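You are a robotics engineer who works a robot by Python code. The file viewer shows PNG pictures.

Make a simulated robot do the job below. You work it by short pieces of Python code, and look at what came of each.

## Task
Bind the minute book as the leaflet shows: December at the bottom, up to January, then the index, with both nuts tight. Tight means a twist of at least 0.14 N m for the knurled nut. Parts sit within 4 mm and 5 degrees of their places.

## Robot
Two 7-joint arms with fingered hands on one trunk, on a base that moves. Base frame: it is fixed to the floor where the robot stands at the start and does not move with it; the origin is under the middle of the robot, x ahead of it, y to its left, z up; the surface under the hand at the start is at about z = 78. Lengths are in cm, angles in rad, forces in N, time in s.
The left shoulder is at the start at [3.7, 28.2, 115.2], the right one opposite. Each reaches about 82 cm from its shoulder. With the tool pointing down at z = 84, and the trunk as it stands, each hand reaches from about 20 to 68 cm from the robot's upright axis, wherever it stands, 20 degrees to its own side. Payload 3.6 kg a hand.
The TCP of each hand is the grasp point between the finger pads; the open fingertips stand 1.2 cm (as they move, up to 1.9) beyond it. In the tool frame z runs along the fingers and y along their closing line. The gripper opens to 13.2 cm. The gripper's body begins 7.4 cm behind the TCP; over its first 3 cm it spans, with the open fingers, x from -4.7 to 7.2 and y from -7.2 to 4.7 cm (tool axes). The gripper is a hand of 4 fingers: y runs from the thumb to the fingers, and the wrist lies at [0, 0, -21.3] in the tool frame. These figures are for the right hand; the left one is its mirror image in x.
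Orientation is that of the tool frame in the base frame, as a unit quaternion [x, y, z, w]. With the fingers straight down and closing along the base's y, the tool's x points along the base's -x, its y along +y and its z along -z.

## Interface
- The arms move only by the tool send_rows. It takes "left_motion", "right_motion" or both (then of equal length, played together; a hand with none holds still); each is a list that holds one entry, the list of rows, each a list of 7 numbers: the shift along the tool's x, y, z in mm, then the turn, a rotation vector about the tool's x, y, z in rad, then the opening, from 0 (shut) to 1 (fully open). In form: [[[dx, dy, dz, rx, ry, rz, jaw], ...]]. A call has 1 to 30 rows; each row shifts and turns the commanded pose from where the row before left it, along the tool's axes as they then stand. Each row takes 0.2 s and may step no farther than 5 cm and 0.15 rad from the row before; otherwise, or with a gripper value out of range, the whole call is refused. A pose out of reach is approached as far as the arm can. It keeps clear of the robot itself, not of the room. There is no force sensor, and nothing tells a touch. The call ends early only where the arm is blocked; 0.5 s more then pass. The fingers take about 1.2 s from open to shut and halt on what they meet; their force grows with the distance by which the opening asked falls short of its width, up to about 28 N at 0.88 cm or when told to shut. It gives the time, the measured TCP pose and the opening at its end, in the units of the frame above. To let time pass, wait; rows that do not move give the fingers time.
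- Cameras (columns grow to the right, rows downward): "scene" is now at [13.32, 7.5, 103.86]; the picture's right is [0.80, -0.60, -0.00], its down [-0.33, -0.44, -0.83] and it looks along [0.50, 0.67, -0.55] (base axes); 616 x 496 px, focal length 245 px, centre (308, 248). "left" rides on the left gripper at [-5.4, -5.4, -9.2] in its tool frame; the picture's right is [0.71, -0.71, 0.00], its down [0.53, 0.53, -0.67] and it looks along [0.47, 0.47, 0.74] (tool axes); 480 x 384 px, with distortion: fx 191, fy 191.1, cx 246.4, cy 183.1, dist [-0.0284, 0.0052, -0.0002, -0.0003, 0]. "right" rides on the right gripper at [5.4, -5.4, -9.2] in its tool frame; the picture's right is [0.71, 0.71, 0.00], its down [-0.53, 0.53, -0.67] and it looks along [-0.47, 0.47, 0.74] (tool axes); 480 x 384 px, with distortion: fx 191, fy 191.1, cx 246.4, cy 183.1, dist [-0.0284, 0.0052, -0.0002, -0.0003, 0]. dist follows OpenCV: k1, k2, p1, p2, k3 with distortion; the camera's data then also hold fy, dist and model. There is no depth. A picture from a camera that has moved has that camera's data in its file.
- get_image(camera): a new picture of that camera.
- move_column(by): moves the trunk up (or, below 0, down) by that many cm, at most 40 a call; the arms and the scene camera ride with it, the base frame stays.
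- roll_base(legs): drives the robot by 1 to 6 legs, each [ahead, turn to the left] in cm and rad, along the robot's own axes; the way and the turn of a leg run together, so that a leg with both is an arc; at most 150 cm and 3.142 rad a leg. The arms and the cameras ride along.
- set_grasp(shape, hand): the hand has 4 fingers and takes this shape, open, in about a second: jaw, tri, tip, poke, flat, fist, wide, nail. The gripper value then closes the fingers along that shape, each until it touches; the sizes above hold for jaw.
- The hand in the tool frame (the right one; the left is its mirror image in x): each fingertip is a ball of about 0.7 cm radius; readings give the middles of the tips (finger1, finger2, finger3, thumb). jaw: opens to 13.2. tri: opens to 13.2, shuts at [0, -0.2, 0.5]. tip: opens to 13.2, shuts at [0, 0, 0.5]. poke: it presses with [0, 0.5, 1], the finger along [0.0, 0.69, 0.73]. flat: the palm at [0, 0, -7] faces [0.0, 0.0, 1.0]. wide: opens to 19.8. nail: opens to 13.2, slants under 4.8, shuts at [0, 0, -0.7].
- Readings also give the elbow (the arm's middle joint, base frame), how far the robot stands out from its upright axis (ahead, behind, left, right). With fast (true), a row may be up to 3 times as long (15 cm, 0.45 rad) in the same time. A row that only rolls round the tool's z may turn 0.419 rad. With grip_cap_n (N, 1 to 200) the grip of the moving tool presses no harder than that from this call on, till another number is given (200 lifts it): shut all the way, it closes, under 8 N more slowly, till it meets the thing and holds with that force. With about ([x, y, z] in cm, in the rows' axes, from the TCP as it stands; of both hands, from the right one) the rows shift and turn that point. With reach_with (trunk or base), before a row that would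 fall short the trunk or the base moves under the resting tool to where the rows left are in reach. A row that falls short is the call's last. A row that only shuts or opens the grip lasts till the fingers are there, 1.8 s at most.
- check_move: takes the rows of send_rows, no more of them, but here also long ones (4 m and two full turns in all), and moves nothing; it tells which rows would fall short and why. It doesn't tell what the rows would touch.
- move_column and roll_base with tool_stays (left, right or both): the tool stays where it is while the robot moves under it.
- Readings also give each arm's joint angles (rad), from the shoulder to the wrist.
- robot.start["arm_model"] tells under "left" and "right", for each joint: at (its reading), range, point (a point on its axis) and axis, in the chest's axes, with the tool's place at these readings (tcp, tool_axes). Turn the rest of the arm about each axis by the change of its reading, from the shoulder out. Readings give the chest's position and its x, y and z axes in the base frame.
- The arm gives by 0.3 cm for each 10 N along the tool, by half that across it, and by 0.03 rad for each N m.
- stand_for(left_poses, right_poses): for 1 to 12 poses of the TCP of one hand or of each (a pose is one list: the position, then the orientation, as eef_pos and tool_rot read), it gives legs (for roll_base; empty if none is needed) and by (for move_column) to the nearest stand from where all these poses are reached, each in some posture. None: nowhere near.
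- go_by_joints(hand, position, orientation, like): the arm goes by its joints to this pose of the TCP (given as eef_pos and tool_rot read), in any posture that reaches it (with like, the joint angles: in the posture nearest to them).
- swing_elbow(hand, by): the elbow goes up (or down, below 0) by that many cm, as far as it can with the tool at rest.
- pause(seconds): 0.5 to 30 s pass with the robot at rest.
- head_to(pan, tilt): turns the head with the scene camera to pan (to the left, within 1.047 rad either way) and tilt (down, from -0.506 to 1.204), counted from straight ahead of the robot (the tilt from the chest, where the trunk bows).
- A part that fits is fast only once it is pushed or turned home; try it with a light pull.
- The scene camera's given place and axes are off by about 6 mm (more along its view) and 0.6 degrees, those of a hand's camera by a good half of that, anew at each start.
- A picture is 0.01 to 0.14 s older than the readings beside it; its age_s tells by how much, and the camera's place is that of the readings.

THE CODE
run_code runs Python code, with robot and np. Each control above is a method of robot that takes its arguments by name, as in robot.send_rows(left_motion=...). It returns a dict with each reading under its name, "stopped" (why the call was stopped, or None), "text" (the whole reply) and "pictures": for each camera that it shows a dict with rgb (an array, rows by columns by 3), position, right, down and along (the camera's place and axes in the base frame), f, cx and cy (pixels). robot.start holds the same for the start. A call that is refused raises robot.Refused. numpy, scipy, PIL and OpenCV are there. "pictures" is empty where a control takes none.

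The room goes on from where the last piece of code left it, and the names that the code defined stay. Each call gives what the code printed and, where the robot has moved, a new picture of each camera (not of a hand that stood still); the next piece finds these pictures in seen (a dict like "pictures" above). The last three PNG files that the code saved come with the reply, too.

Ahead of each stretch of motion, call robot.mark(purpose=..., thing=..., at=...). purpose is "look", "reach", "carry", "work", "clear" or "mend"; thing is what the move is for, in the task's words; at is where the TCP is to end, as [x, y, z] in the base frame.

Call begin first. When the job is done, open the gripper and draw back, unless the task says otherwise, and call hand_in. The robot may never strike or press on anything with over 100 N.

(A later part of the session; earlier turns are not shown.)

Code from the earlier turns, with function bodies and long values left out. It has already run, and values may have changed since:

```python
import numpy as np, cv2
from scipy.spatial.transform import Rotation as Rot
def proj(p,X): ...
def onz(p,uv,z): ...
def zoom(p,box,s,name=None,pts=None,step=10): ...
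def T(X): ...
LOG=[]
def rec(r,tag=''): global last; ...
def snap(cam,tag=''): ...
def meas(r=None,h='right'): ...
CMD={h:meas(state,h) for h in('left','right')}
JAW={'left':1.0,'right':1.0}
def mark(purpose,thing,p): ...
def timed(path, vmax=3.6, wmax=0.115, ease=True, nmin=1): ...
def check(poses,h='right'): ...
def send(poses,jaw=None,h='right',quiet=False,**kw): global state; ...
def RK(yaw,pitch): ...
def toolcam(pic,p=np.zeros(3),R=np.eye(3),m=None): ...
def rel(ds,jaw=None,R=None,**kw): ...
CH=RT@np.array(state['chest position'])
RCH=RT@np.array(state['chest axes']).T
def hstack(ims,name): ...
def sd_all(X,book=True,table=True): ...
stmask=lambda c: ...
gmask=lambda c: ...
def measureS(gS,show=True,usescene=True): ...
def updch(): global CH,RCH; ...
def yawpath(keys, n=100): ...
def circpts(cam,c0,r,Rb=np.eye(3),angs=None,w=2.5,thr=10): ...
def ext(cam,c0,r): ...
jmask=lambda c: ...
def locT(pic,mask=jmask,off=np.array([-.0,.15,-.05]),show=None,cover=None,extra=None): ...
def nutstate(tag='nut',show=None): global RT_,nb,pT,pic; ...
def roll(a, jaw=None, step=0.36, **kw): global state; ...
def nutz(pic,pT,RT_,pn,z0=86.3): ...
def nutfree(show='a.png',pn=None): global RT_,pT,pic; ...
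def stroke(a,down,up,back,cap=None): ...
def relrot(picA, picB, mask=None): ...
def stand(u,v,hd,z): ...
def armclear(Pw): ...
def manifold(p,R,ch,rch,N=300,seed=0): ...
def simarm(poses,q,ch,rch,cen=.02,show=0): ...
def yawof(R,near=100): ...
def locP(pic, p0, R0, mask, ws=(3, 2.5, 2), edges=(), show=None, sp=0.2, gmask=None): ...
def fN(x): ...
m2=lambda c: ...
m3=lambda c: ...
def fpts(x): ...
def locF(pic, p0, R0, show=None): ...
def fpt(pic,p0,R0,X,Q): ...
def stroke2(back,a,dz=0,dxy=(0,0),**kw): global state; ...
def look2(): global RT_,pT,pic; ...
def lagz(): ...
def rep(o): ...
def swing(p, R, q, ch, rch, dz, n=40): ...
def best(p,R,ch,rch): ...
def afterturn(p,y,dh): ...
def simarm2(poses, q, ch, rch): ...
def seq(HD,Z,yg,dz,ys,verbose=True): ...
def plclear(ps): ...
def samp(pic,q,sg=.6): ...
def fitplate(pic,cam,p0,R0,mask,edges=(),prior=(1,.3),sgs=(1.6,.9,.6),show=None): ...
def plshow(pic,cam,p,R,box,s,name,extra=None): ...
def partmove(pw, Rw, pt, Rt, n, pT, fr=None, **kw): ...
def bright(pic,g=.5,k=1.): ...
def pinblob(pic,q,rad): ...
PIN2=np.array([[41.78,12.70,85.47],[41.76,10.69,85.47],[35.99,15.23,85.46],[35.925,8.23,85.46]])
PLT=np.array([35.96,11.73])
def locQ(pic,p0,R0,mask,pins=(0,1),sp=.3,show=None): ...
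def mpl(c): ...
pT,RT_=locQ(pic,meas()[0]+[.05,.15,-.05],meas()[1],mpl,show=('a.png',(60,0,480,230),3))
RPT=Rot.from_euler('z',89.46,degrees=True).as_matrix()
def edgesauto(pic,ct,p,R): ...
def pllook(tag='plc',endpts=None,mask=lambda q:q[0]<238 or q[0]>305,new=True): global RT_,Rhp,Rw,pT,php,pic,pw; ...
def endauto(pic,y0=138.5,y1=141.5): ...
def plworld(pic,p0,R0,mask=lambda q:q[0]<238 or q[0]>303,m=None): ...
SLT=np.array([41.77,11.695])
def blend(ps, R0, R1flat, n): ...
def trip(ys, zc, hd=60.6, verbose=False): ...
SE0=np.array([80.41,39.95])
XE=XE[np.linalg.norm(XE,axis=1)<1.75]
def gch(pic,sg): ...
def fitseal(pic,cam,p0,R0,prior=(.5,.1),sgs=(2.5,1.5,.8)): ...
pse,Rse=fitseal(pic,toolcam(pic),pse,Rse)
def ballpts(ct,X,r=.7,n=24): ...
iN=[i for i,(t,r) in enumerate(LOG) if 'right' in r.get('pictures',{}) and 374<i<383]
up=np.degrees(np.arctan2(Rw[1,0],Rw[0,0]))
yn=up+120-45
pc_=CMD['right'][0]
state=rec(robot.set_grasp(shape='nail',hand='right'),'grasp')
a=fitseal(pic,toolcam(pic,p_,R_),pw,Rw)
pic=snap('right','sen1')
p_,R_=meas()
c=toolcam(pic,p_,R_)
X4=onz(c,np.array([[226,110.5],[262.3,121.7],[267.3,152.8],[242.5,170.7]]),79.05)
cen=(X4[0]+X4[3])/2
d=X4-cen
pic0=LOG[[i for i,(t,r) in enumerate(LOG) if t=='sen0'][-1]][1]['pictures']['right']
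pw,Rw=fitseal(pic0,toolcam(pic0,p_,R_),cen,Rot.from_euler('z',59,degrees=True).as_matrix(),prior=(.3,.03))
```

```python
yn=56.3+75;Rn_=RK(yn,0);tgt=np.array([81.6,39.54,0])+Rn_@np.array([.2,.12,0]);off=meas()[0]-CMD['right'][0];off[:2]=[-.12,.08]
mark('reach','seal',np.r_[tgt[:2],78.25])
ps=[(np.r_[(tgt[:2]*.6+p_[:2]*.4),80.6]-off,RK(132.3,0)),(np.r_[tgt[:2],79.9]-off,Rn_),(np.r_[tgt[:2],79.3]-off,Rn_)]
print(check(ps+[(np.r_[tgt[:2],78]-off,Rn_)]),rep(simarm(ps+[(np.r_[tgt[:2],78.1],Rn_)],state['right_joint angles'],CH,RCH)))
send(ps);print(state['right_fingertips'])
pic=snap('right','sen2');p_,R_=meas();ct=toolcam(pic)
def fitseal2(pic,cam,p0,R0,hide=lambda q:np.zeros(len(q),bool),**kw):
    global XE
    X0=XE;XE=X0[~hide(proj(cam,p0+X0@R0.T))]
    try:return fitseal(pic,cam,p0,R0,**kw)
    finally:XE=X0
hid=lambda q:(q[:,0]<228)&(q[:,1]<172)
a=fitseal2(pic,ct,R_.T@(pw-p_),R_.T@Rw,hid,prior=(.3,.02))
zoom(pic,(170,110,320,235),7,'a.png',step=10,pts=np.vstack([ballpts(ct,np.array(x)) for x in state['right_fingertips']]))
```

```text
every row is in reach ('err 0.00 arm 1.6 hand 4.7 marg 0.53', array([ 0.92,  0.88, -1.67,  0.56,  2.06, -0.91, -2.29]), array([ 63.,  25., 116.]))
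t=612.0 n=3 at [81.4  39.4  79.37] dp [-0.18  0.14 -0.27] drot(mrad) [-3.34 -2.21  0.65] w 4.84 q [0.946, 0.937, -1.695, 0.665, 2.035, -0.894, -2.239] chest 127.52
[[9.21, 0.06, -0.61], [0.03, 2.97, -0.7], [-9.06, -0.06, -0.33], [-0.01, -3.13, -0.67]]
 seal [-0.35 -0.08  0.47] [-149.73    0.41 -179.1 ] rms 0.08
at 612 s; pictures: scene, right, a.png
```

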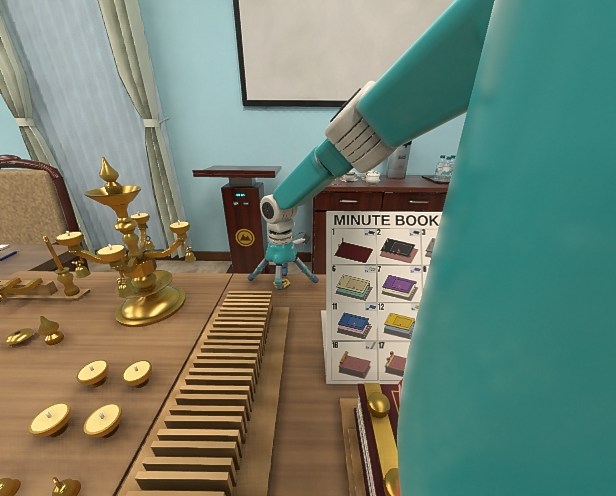

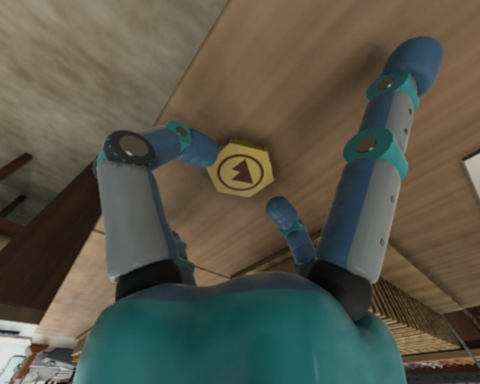

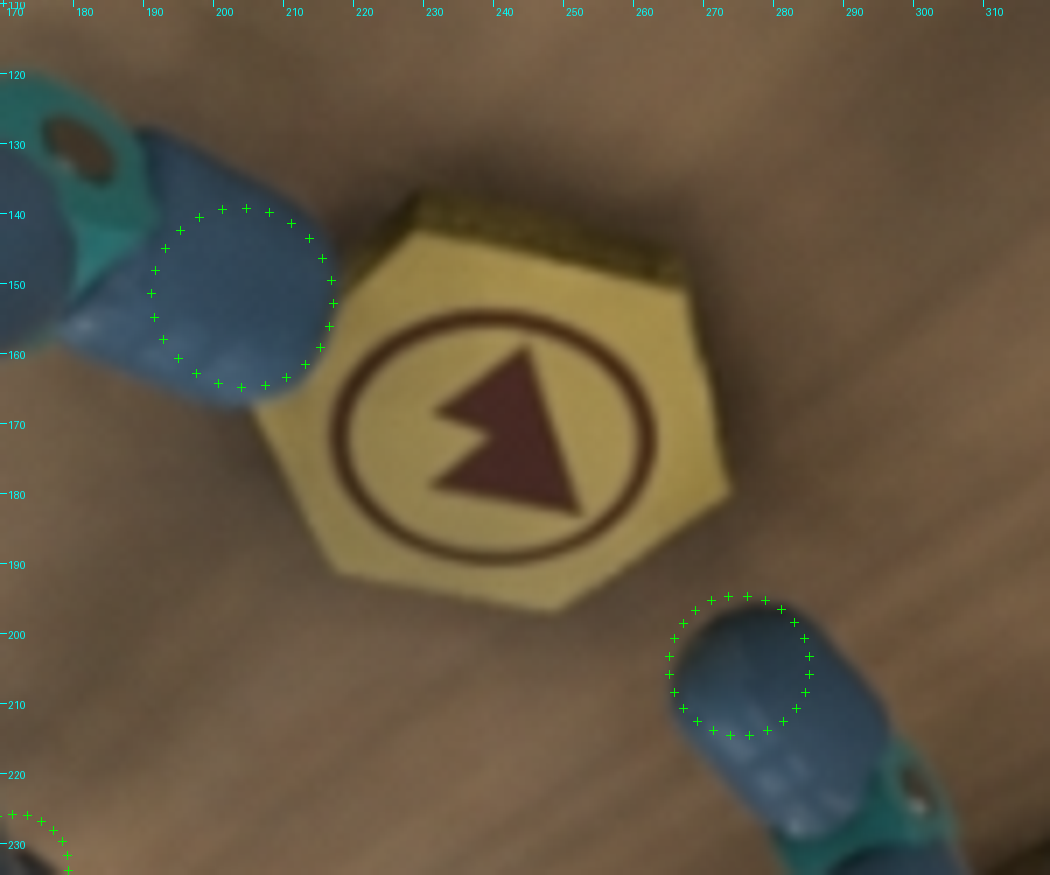

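```python
dx=Rn_@np.array([-.08,0,0])
rel([dx+[0,0,-.7],dx+[0,0,-1.15],dx+[0,0,-1.42]]);print(state['right_fingertips'])
pic=snap('right','sen3');hid=lambda q:(q[:,0]<226)&(q[:,1]<180)|((q[:,0]>258)&(q[:,1]>192))
a=fitseal2(pic,toolcam(pic),a[0]+[.08,0,-1.3],a[1],hid,prior=(.3,.02))
zoom(pic,(170,110,320,235),7,'a.png',step=10)
```

```text
t=613.1 n=3 at [81.41 39.43 77.95] dp [-0.18  0.08 -0.27] drot(mrad) [-0.56 -2.77  3.45] w 4.85 q [0.915, 0.869, -1.663, 0.548, 2.051, -0.908, -2.3] chest 127.53
[[9.21, 0.06, -0.61], [0.03, 2.97, -0.7], [-9.46, 0.02, -0.71], [-0.01, -3.13, -0.67]]
 seal [-0.18 -0.09 -0.93] [-149.4     0.51 -179.21] rms 0.11
at 613 s; pictures: scene, right, a.png
```

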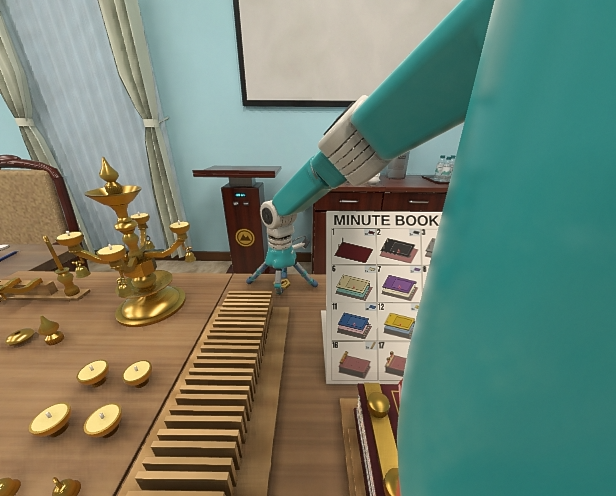

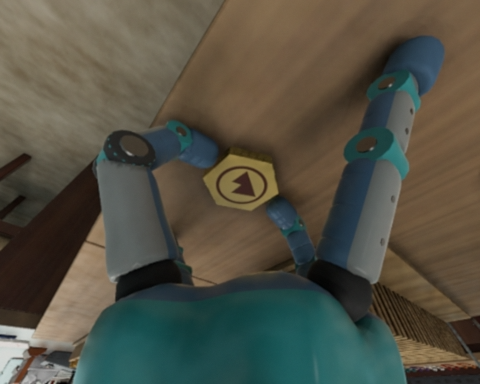

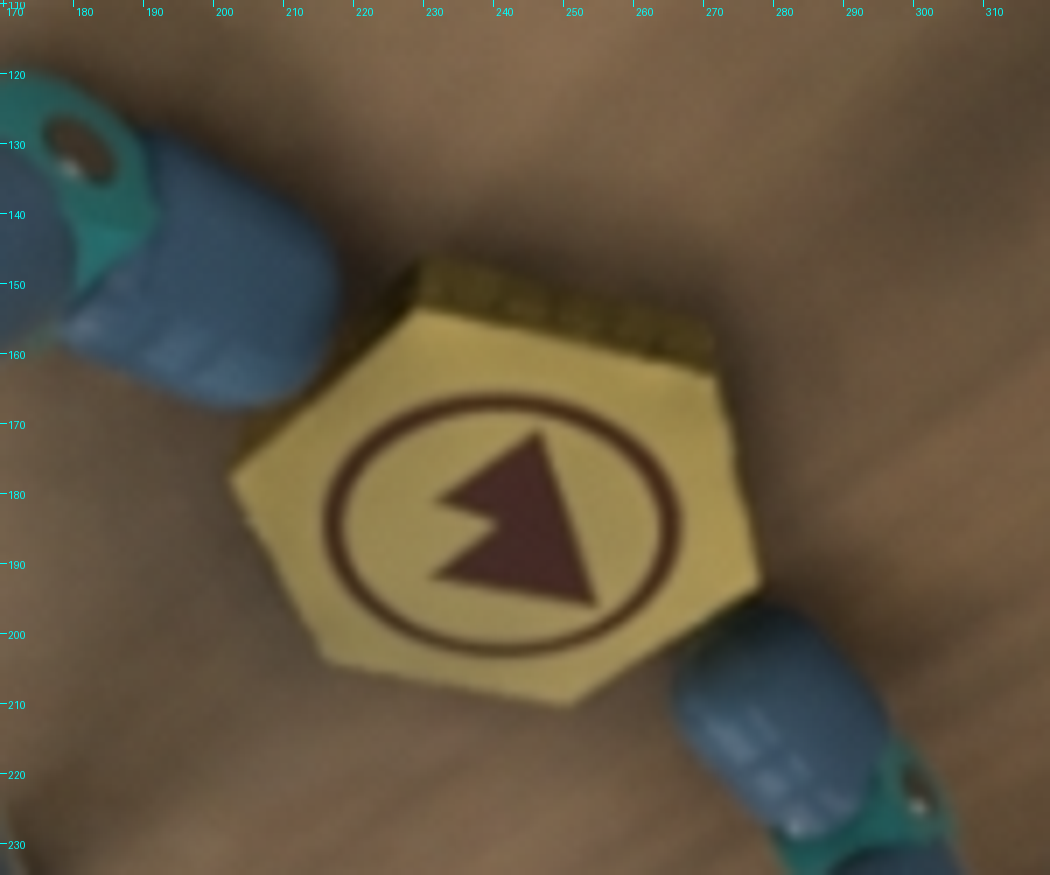

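```python
rel([[0,0,-.2]]);print(state['right_fingertips'])
rel([[0,0,0]],jaw=[2.7/13.2],grip_cap_n=6);print(state['right_fingertips'])
pic=snap('right','sen4');hid=lambda q:(q[:,0]<226)&(q[:,1]<180)|((q[:,0]>258)&(q[:,1]>192))
a=fitseal2(pic,toolcam(pic),a[0],a[1],hid,prior=(.3,.03));zoom(pic,(170,110,320,235),7,'a.png',step=10)
```

```text
t=613.8 n=1 at [81.43 39.43 77.93] dp [-0.16  0.08 -0.09] drot(mrad) [-1.67 -1.1   3.45] w 4.86 q [0.913, 0.862, -1.662, 0.532, 2.053, -0.913, -2.306] chest 127.53
[[9.21, 0.06, -0.61], [0.03, 2.97, -0.7], [-9.49, 0.01, -0.85], [0.02, -2.97, -0.69]]
t=614.7 n=1 at [81.56 39.33 77.92] dp [-0.03 -0.02 -0.1 ] drot(mrad) [-0.56 -2.77  3.45] w 3.9 q [0.911, 0.864, -1.662, 0.536, 2.053, -0.908, -2.304] chest 127.53
[[9.21, 0.06, -0.61], [0.01, 2.49, -0.81], [-9.23, 0.02, -0.65], [-0.11, -2.62, -0.64]]
 seal [-0.19  0.02 -1.06] [-149.4    -0.32 -179.4 ] rms 0.1
at 615 s; pictures: scene, right, a.png
```

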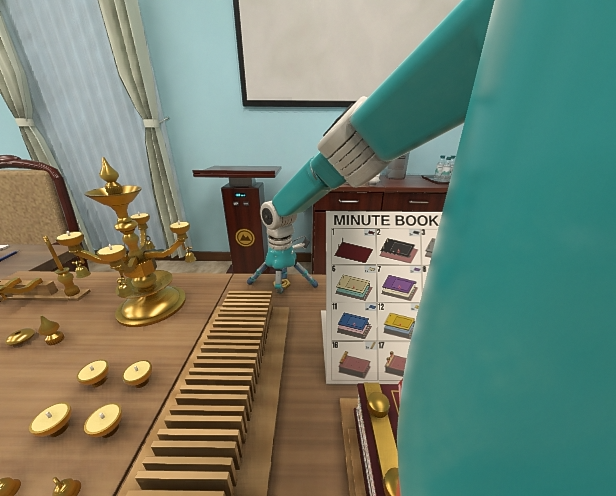

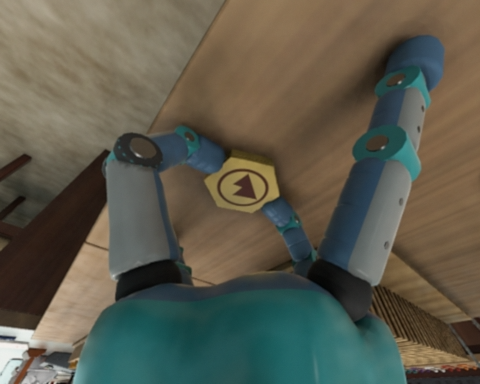

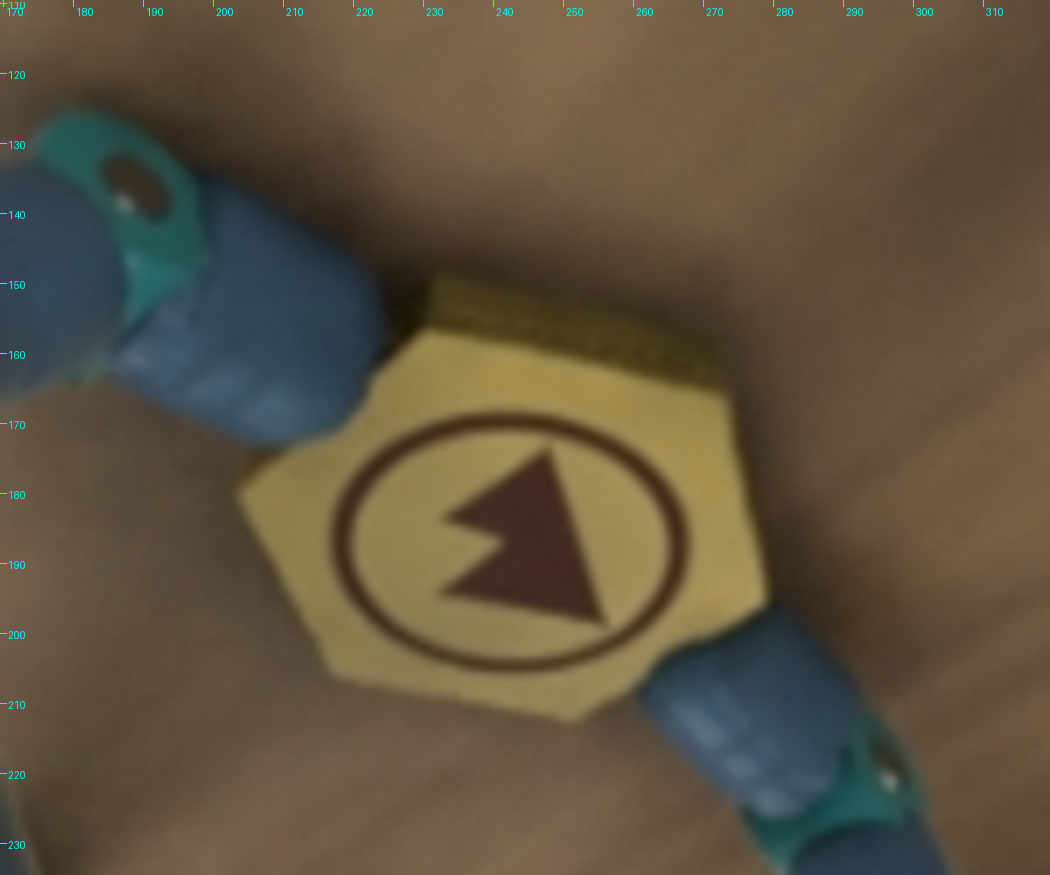

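```python
mark('carry','seal onto the cover',np.r_[SLT,85])
rel([[0,0,z] for z in (.5,1.3,2.1,3.2,4.6,6.2,7.2)]);print(state['right_fingertips'])
pic=snap('right','sen5');a=fitseal2(pic,toolcam(pic),a[0],a[1],hid,prior=(.3,.05));zoom(pic,(170,110,320,235),7,'a.png',step=10)
```

```text
t=616.5 n=7 at [81.47 39.36 85.11] dp [-0.12  0.01 -0.11] drot(mrad) [-1.67 -1.1   3.45] w 3.82 q [1.065, 1.112, -1.744, 0.941, 1.97, -0.916, -2.1] chest 127.35
[[7.59, 0.01, 0.4], [0.01, 2.49, -0.81], [-7.73, -0.03, 0.31], [-0.11, -2.62, -0.64]]
 seal [-0.19  0.02 -1.05] [-149.36   -0.6  -179.28] rms 0.09
at 617 s; pictures: scene, right, a.png
```

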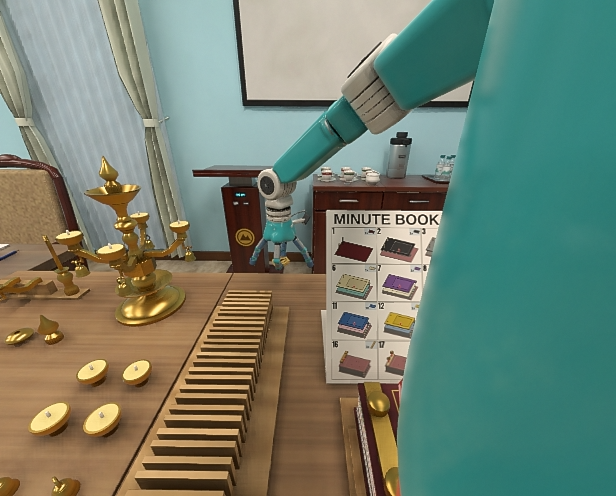

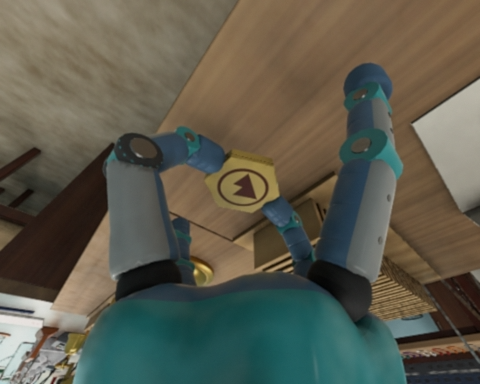

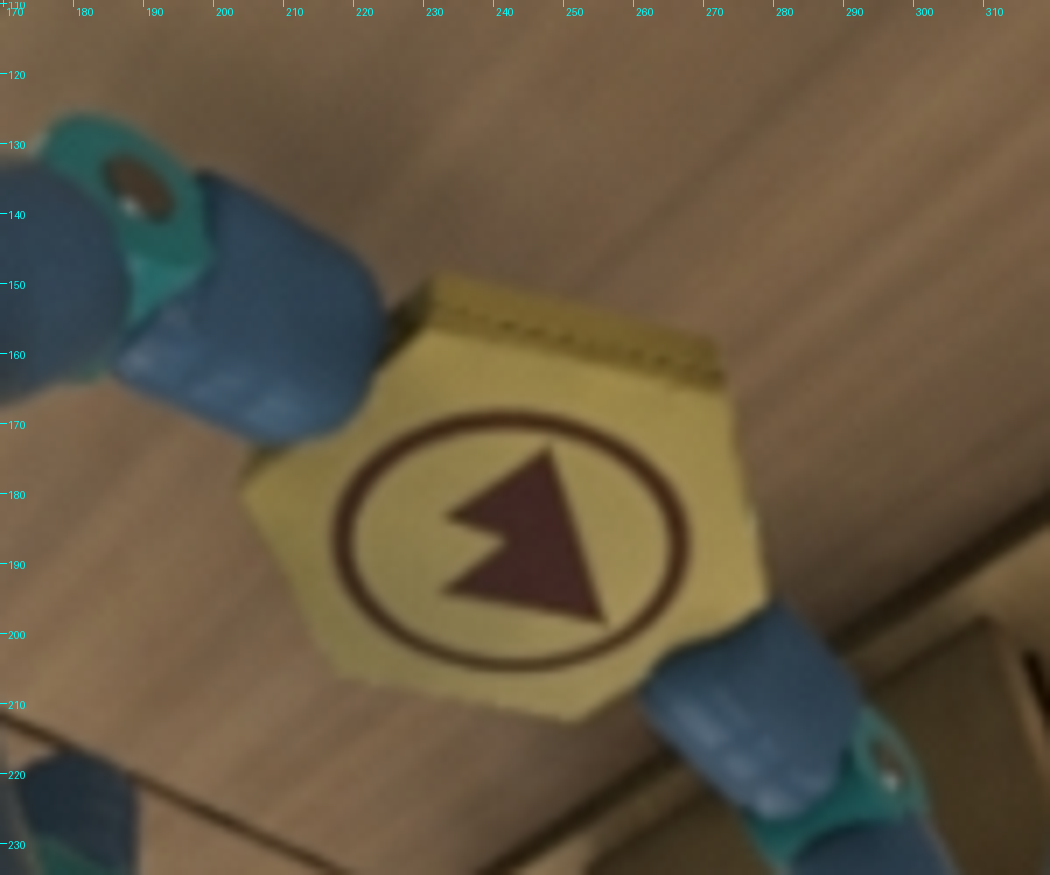

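```python
p2=snap('right','sen6');r=robot.check_move(right_motion=[[[0,0,-1,0,0,0,JAW['right']]]]);print(r['text'][:900])
hstack([zoom(pic,(130,40,440,290),3,step=20),zoom(p2,(130,40,440,290),3,step=20)],'a.png')
```

```text
every row is in reach
right fingertips at the last pose, as now bent (base frame): [[65.9, 56.9, 84.7], [61.4, 63.5, 85.9], [61.7, 71.6, 84.8], [66.3, 64.9, 85.8]]
at 617 s; pictures: scene, a.png
```

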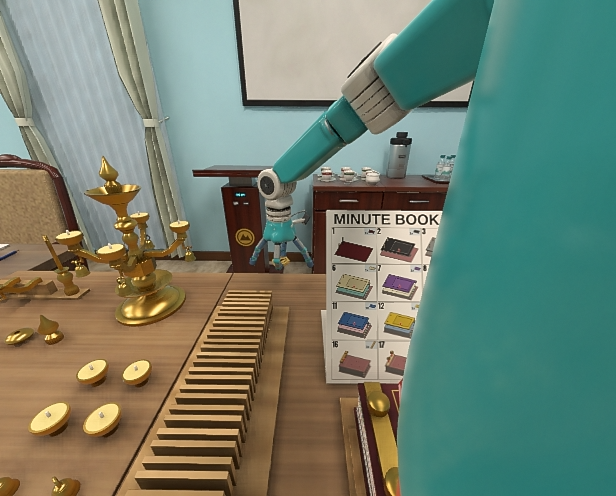

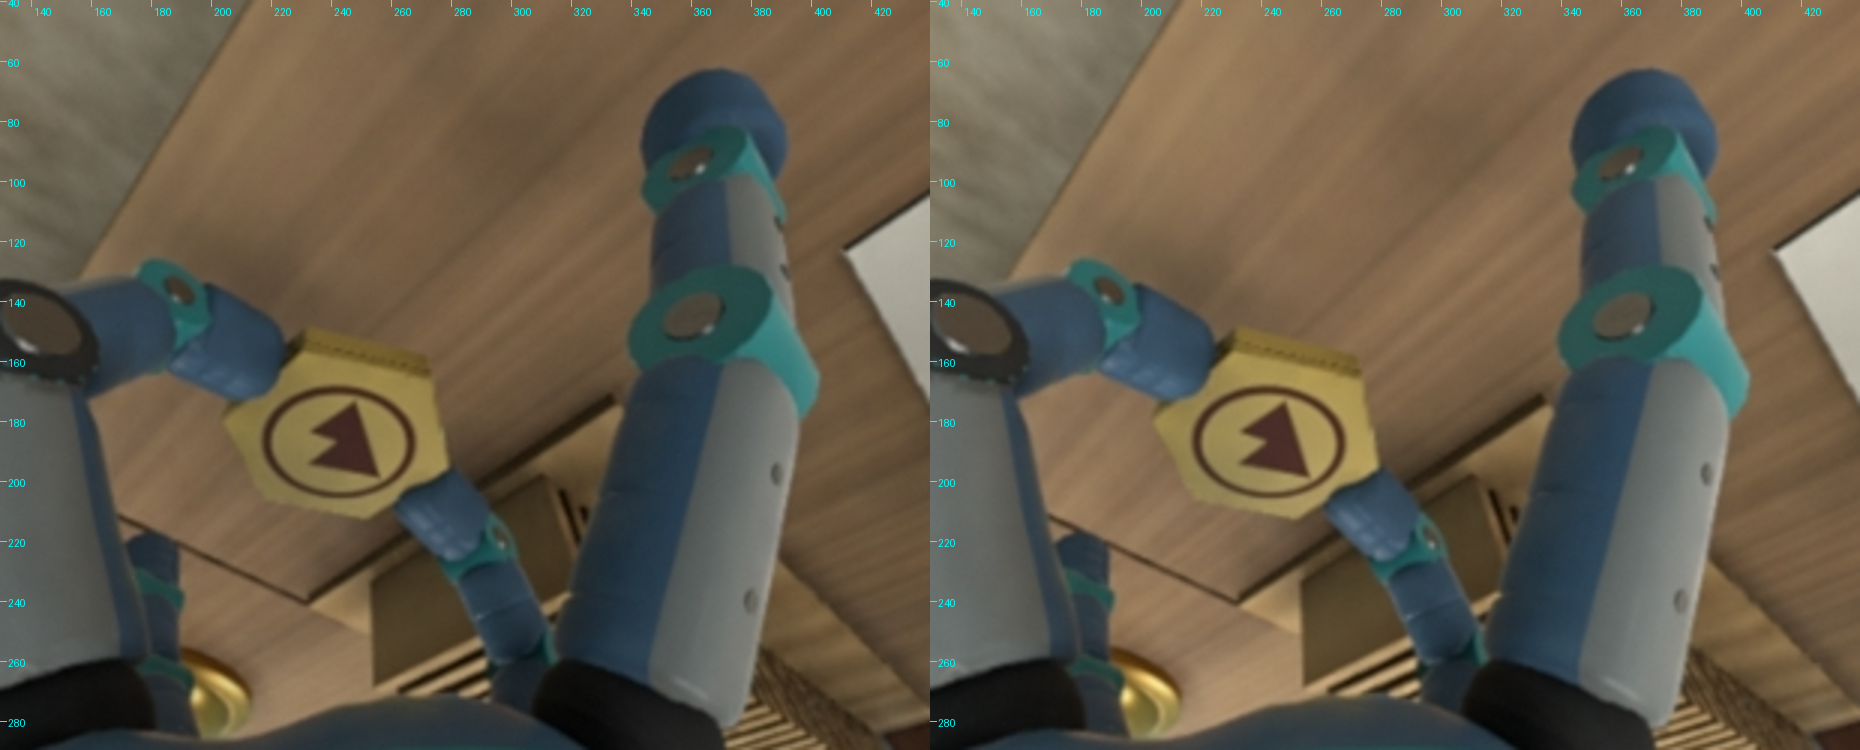

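```python
pse,Rse=a
state=rec(robot.move_column(by=10.3),'col');updch();CMD['right']=(CMD['right'][0]+[0,0,10.3],CMD['right'][1])
print(state['stopped'],meas()[0],meas()[0]-CMD['right'][0],state['right_joint angles'],CH,T(state['right_elbow']),state['right_fingertips'])
pic=snap('right','sen7');pse,Rse=fitseal2(pic,toolcam(pic),pse,Rse,hid,prior=(.3,.05))
RET=Rot.from_euler('z',-.54,degrees=True).as_matrix();Rt_=RET@Rse.T;yf=yawof(Rt_,75);print(yf)
pc_=CMD['right'][0];ph_=np.r_[SLT,0]-RK(yf,0)@pse*[1,1,0]+[.05,-.15,88.2]
keys=[(pc_,yn),((68,43,98),122),((55,39.5,97),105),((46,23,92),85),(ph_+[.6,2.5,1.6],yf+1),(ph_,yf)]
ps=timed(yawpath(keys),vmax=3.4);o=simarm2(ps,state['right_joint angles'],CH,RCH)
idle=np.array([[s*8,0,z] for s in(1,-1) for z in(.4,-2)]);print(len(ps),rep(o),check(ps),[round(float((sd_all(idle@R.T+p)-.9).min()),1) for p,R in ps])
```

```text
None [81.41 39.44 95.18] [-0.18  0.1  -0.34] [0.702, 1.026, -0.888, 0.916, 1.375, -1.227, -2.073] [  9.41  25.78 137.67] [ 64.33  18.35 127.15] [[7.51, -0.04, 0.39], [0.01, 2.49, -0.81], [-7.56, 0.01, 0.37], [-0.11, -2.62, -0.64]]
 seal [-0.2   0.03 -1.05] [-149.38   -0.6  -179.34] rms 0.09
75.09089689766833
20 ('err 0.00 arm 13.0 hand 3.5 marg 0.12', array([-0.38,  1.25, -1.05,  2.32,  0.16, -1.03,  0.18]), array([ 56.,  -7., 127.])) every row is in reach [10.6, 9.2, 7.1, 4.6, 5.1, 5.0, 4.6, 4.2, 7.2, 9.7, 8.0, 5.9, 4.8, 3.9, 4.3, 4.7, 4.1, 3.2, 2.1, 1.5]
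at 618 s; pictures: scene, right, left
```

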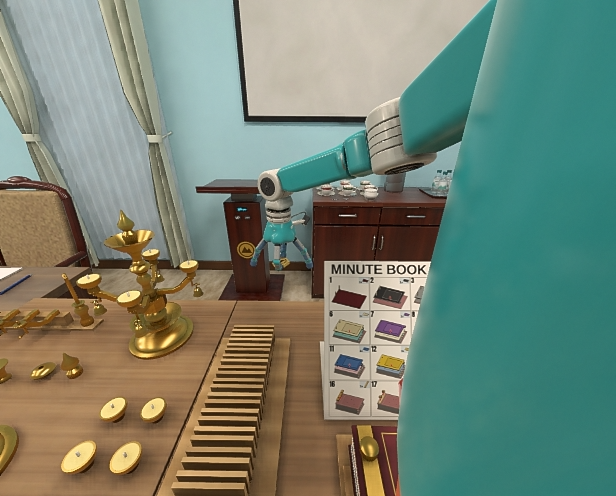

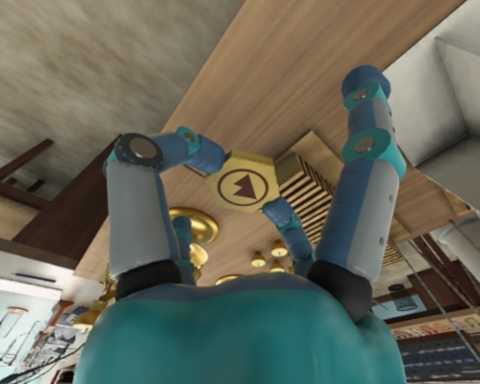

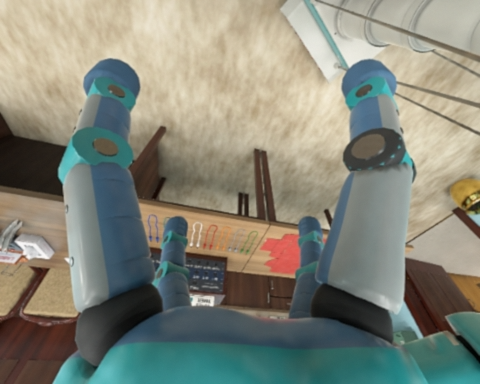

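```python
ph_[2]=87.75
keys=[(pc_,yn),((68,43,98),122),((55,39.5,97),105),((46,23,92),85),(ph_+[.6,2.5,2],yf+1),(ph_,yf)]
ps=timed(yawpath(keys),vmax=3.4);send(ps);print(state['right_fingertips'],T(state['right_elbow']))
pic=snap('right','sec');pse,Rse=fitseal2(pic,toolcam(pic),pse,Rse,hid,prior=(.3,.05))
zoom(pic,(0,0,480,300),2.8,'a.png',step=20)
```

```text
t=622.9 n=20 at [41.51 11.51 87.5 ] dp [-0.16  0.09 -0.25] drot(mrad) [1.8  2.18 1.77] w 3.82 q [-0.382, 1.237, -1.049, 2.304, 0.155, -1.03, 0.173] chest 137.65
[[7.51, -0.04, 0.39], [0.01, 2.49, -0.81], [-7.56, 0.01, 0.37], [-0.11, -2.62, -0.64]] [ 56.3   -6.75 126.21]
 seal [-0.22  0.03 -1.01] [-149.55   -1.19 -179.63] rms 0.1
at 623 s; pictures: scene, right, a.png
```

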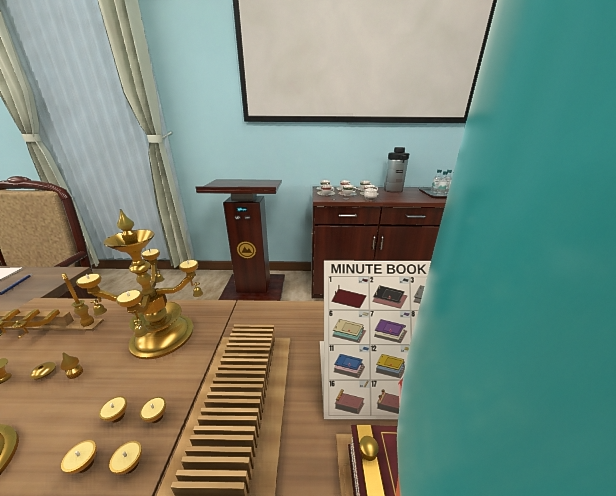

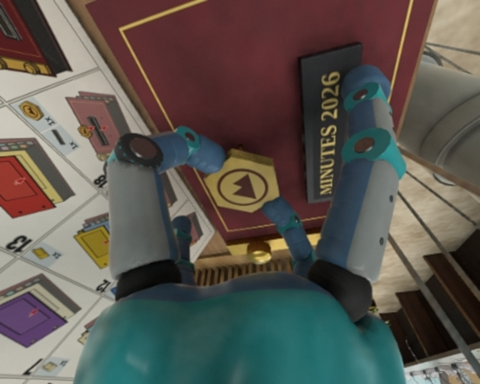

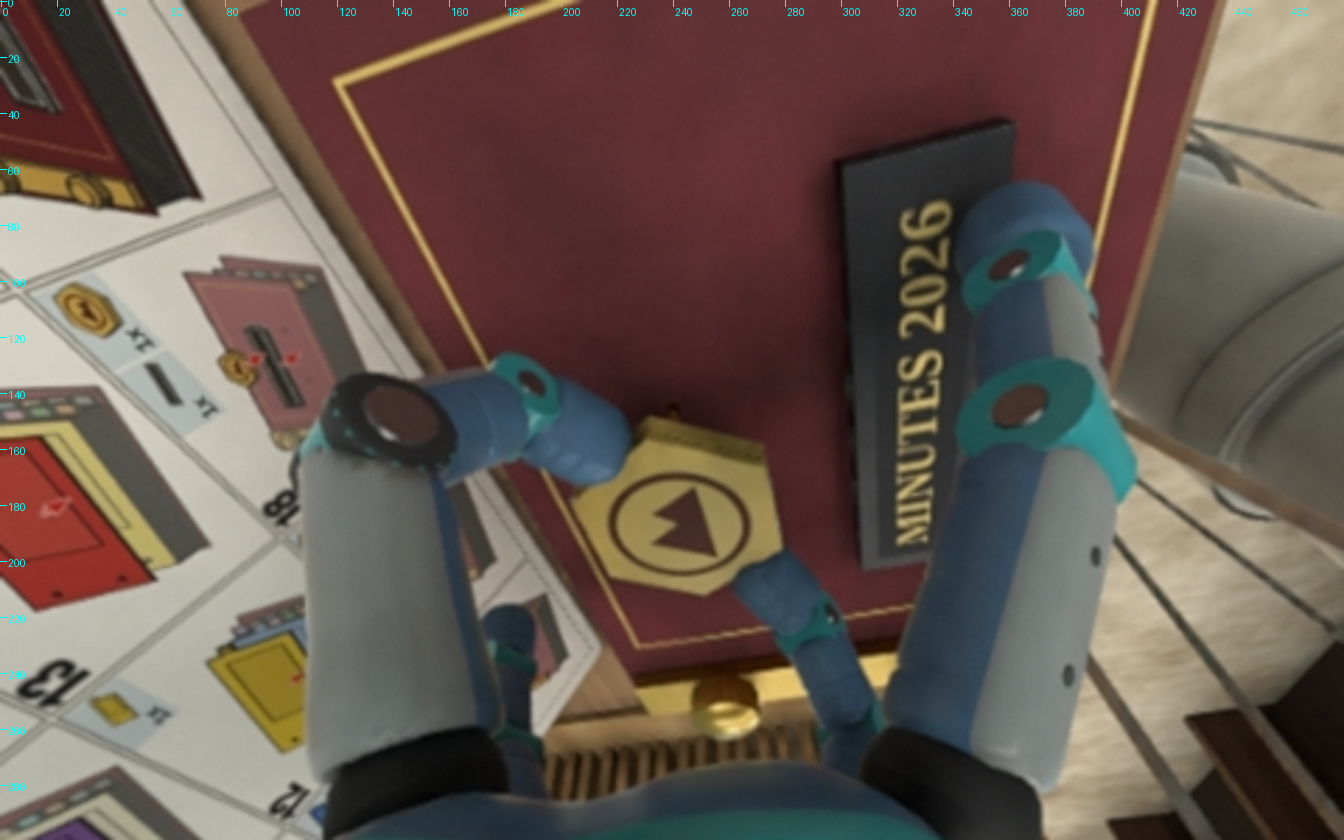

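```python
def mse(c):
    x,y=c
    if 216<x<284 and 214<y<236:return False
    return (105<x<226 and 122<y) or (200<x<300 and y>146) or (313<x<410 and y>58) or (283<x<320 and y>190) or y>268
def selook(tag='sec',new=True,show=None):
    global pic,pT,RT_,pse,Rse,pw,Rw
    if new:pic=snap('right',tag)
    pT,RT_=locQ(pic,meas()[0]+[.05,.15,-.03],meas()[1],mse,pins=(),show=show);pse,Rse=fitseal2(pic,toolcam(pic),pse,Rse,hid,prior=(.3,.05))
    pw=pT+RT_@pse;Rw=RT_@Rse;print('   world',pw,Rot.from_matrix(Rw).as_euler('ZYX',degrees=True),'err',pw[:2]-SLT,state['right_fingertips'],state['right_width'])
selook(new=False,show=('b.png',(80,0,440,260),3))
c=toolcam(pic,pT,RT_);print(proj(c,PIN2[:2]));pp,Rp=fitplate(pic,c,np.r_[PLT,86.07],RPT,lambda q:q[0]>336,prior=(.1,.02),sgs=(1.6,.9,.6))
rel([[0,0,0],[0,0,0]],grip_cap_n=2.5);selook();zoom(pic,(130,20,440,260),3.5,'a.png',step=20)
```

```text
tool [41.63 11.59 87.51] vs prior [ 0.07 -0.07  0.04] drot [ 0.06 -0.03  0.39] [31 20 13 34] 0.07 []
 seal [-0.23  0.03 -1.01] [-149.57   -1.2  -179.62] rms 0.1
   world [41.81 11.72 88.52] [0.15 1.29 0.55] err [0.04 0.03] [[7.51, -0.04, 0.39], [0.01, 2.49, -0.81], [-7.56, 0.01, 0.37], [-0.11, -2.62, -0.64]] 3.82
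[[246.6  169.43]
 [239.85 147.57]]
 plate [35.97 11.74 86.04] yaw,pitch,roll [89.49 -0.14  0.73] rms 0.4 4757 []
t=623.7 n=2 at [41.52 11.52 87.54] dp [-0.14  0.1  -0.21] drot(mrad) [1.8  2.18 1.77] w 3.78 q [-0.382, 1.237, -1.049, 2.306, 0.157, -1.031, 0.173] chest 137.65
 tool [41.66 11.62 87.56] vs prior [ 0.08 -0.06  0.05] drot [0.05 0.01 0.41] [31 19 12 34] 0.08 []
 seal [-0.23  0.1  -0.95] [-149.61   -0.27  177.88] rms 0.1
   world [41.8  11.82 88.51] [ 0.22  0.41 -1.96] err [0.03 0.12] [[8.15, 0.04, 0.12], [-0.06, 2.63, -0.64], [-8.24, -0.02, 0.16], [-0.02, -2.51, -0.66]] 3.78
at 624 s; pictures: scene, b.png, a.png
```

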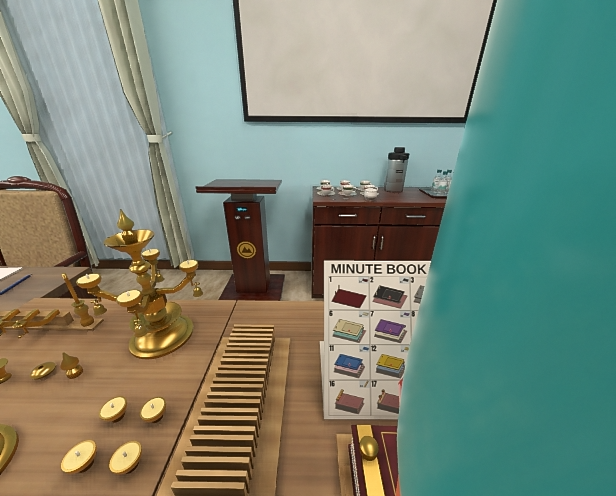

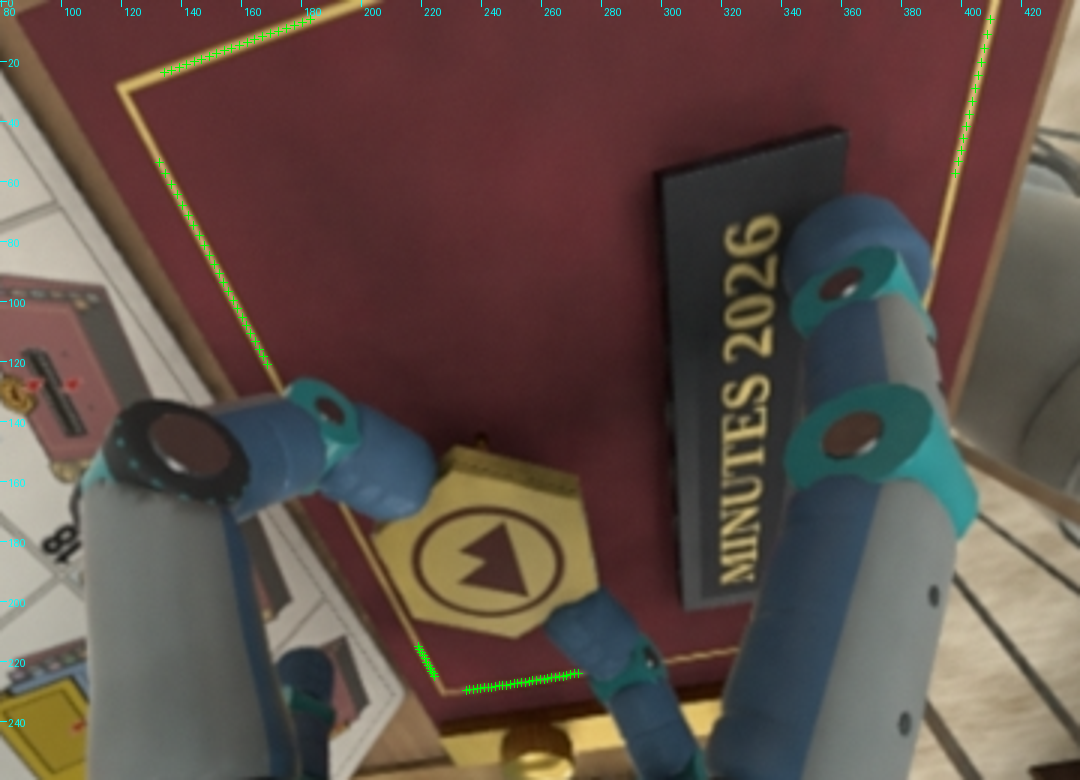

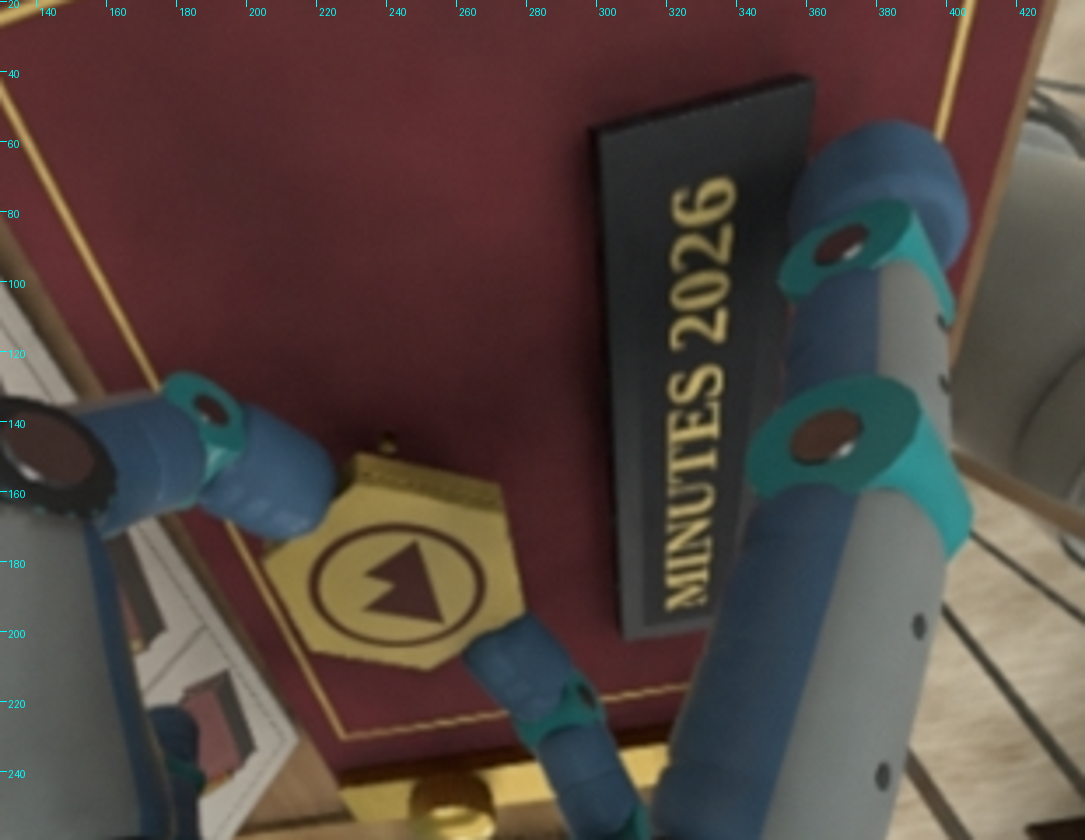

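```python
Rf_=Rot.from_euler('z',-.75,degrees=True).as_matrix()@CMD['right'][1]
rel([[-.55,-.05,-.35],[-.9,-.1,-.9],[-.9,-.12,-1.5],[-.45,-.12,-1.78],[0,-.12,-1.92]],R=Rf_);selook(show=('b.png',(80,0,460,260),3));zoom(pic,(170,110,320,235),7,'a.png',step=10)
```

```text
t=625.1 n=5 at [41.34 11.36 85.58] dp [-0.32  0.06 -0.25] drot(mrad) [ 1.82  2.17 -0.37] w 3.81 q [-0.375, 1.19, -1.058, 2.231, 0.152, -1.002, 0.169] chest 137.65
 tool [41.56 11.56 85.56] vs prior [0.17 0.05 0.01] drot [-0.17 -0.01  0.25] [ 0 21  9 23] 0.04 []
 seal [-0.23  0.08 -0.92] [-149.56   -0.79  178.6 ] rms 0.09
   world [41.72 11.74 86.48] [-0.87  0.9  -1.46] err [-0.05  0.05] [[8.81, 0.04, -0.43], [-0.06, 2.63, -0.64], [-8.68, 0.03, -0.26], [0.02, -2.63, -0.7]] 3.81
at 625 s; pictures: scene, right, b.png, a.png
```

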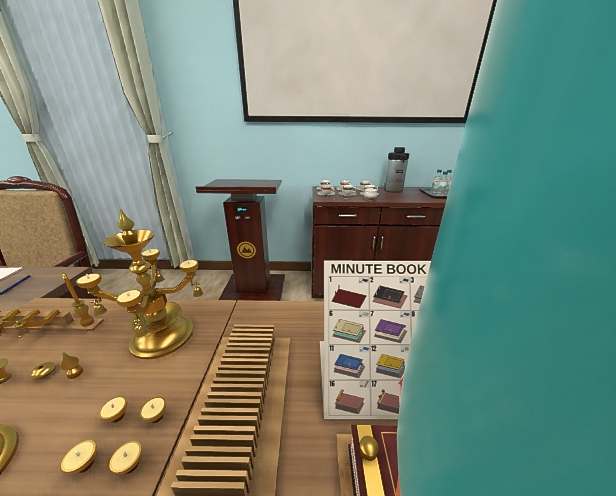

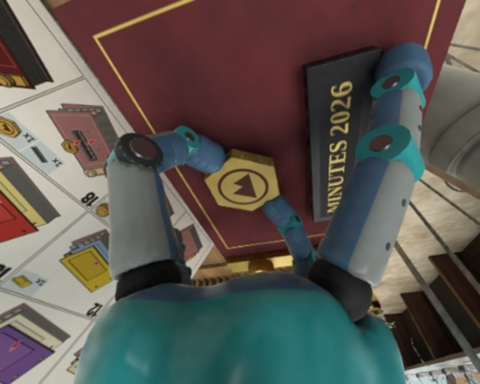

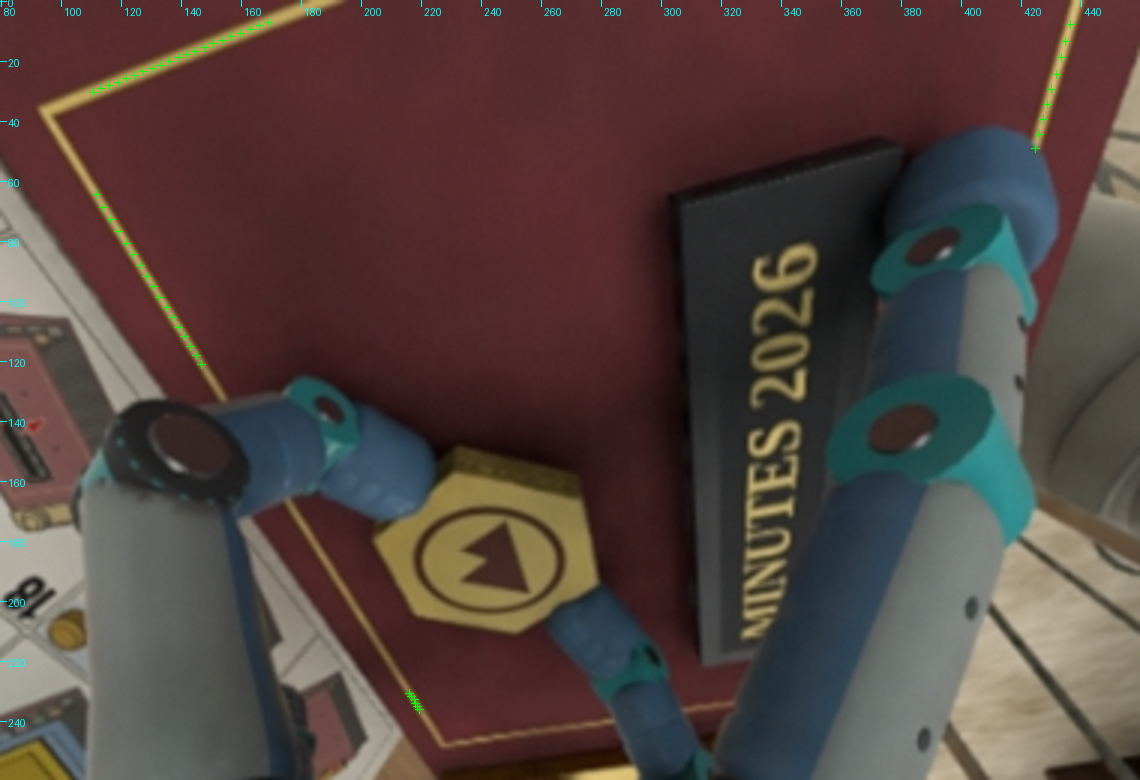

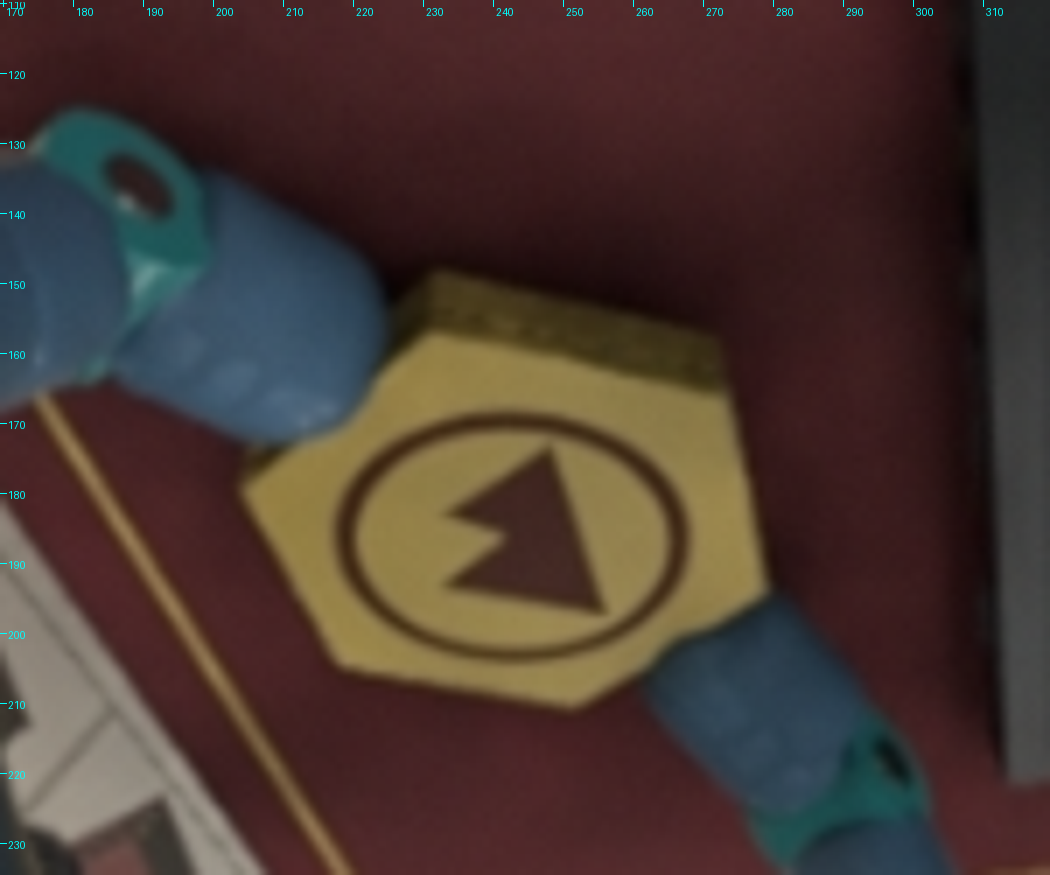

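```python
def mse(c):
    x,y=c
    if 205<x<289 and 216<y<254:return False
    return (105<x<226 and 122<y) or (200<x<300 and y>146) or (313<x<440 and y>40) or (283<x<320 and y>190) or y>268
selook(new=False);e=SLT-pw[:2]
rel([[*e,-.1],[*e,-.3],[*e,-.48]]);selook();zoom(pic,(170,110,320,235),7,'a.png',step=10)
```

```text
tool [41.54 11.56 85.57] vs prior [0.14 0.04 0.02] drot [-0.07 -0.17  0.32] [37 21  7 42] 0.06 []
 seal [-0.23  0.08 -0.92] [-149.57   -0.79  178.61] rms 0.09
   world [41.7  11.74 86.49] [-0.79  0.75 -1.36] err [-0.07  0.04] [[8.81, 0.04, -0.43], [-0.06, 2.63, -0.64], [-8.68, 0.03, -0.26], [0.02, -2.63, -0.7]] 3.81
t=626.0 n=3 at [41.53 11.31 85.22] dp [-0.2   0.05 -0.13] drot(mrad) [-0.35  3.99 -0.37] w 3.81 q [-0.372, 1.185, -1.058, 2.215, 0.155, -0.991, 0.164] chest 137.65
 tool [41.53 11.53 85.2 ] vs prior [-0.05  0.07  0.01] drot [ 0.02 -0.01 -0.12] [37 23  7 42] 0.08 []
 seal [-0.23  0.09 -0.99] [-149.82    3.52 -179.18] rms 0.1
   world [41.69 11.72 86.19] [-0.98 -3.3   0.82] err [-0.08  0.02] [[8.92, -0.01, -0.37], [0.02, 2.59, -0.74], [-8.68, 0.03, -0.26], [0.02, -2.63, -0.7]] 3.81
at 626 s; pictures: scene, right, a.png
```

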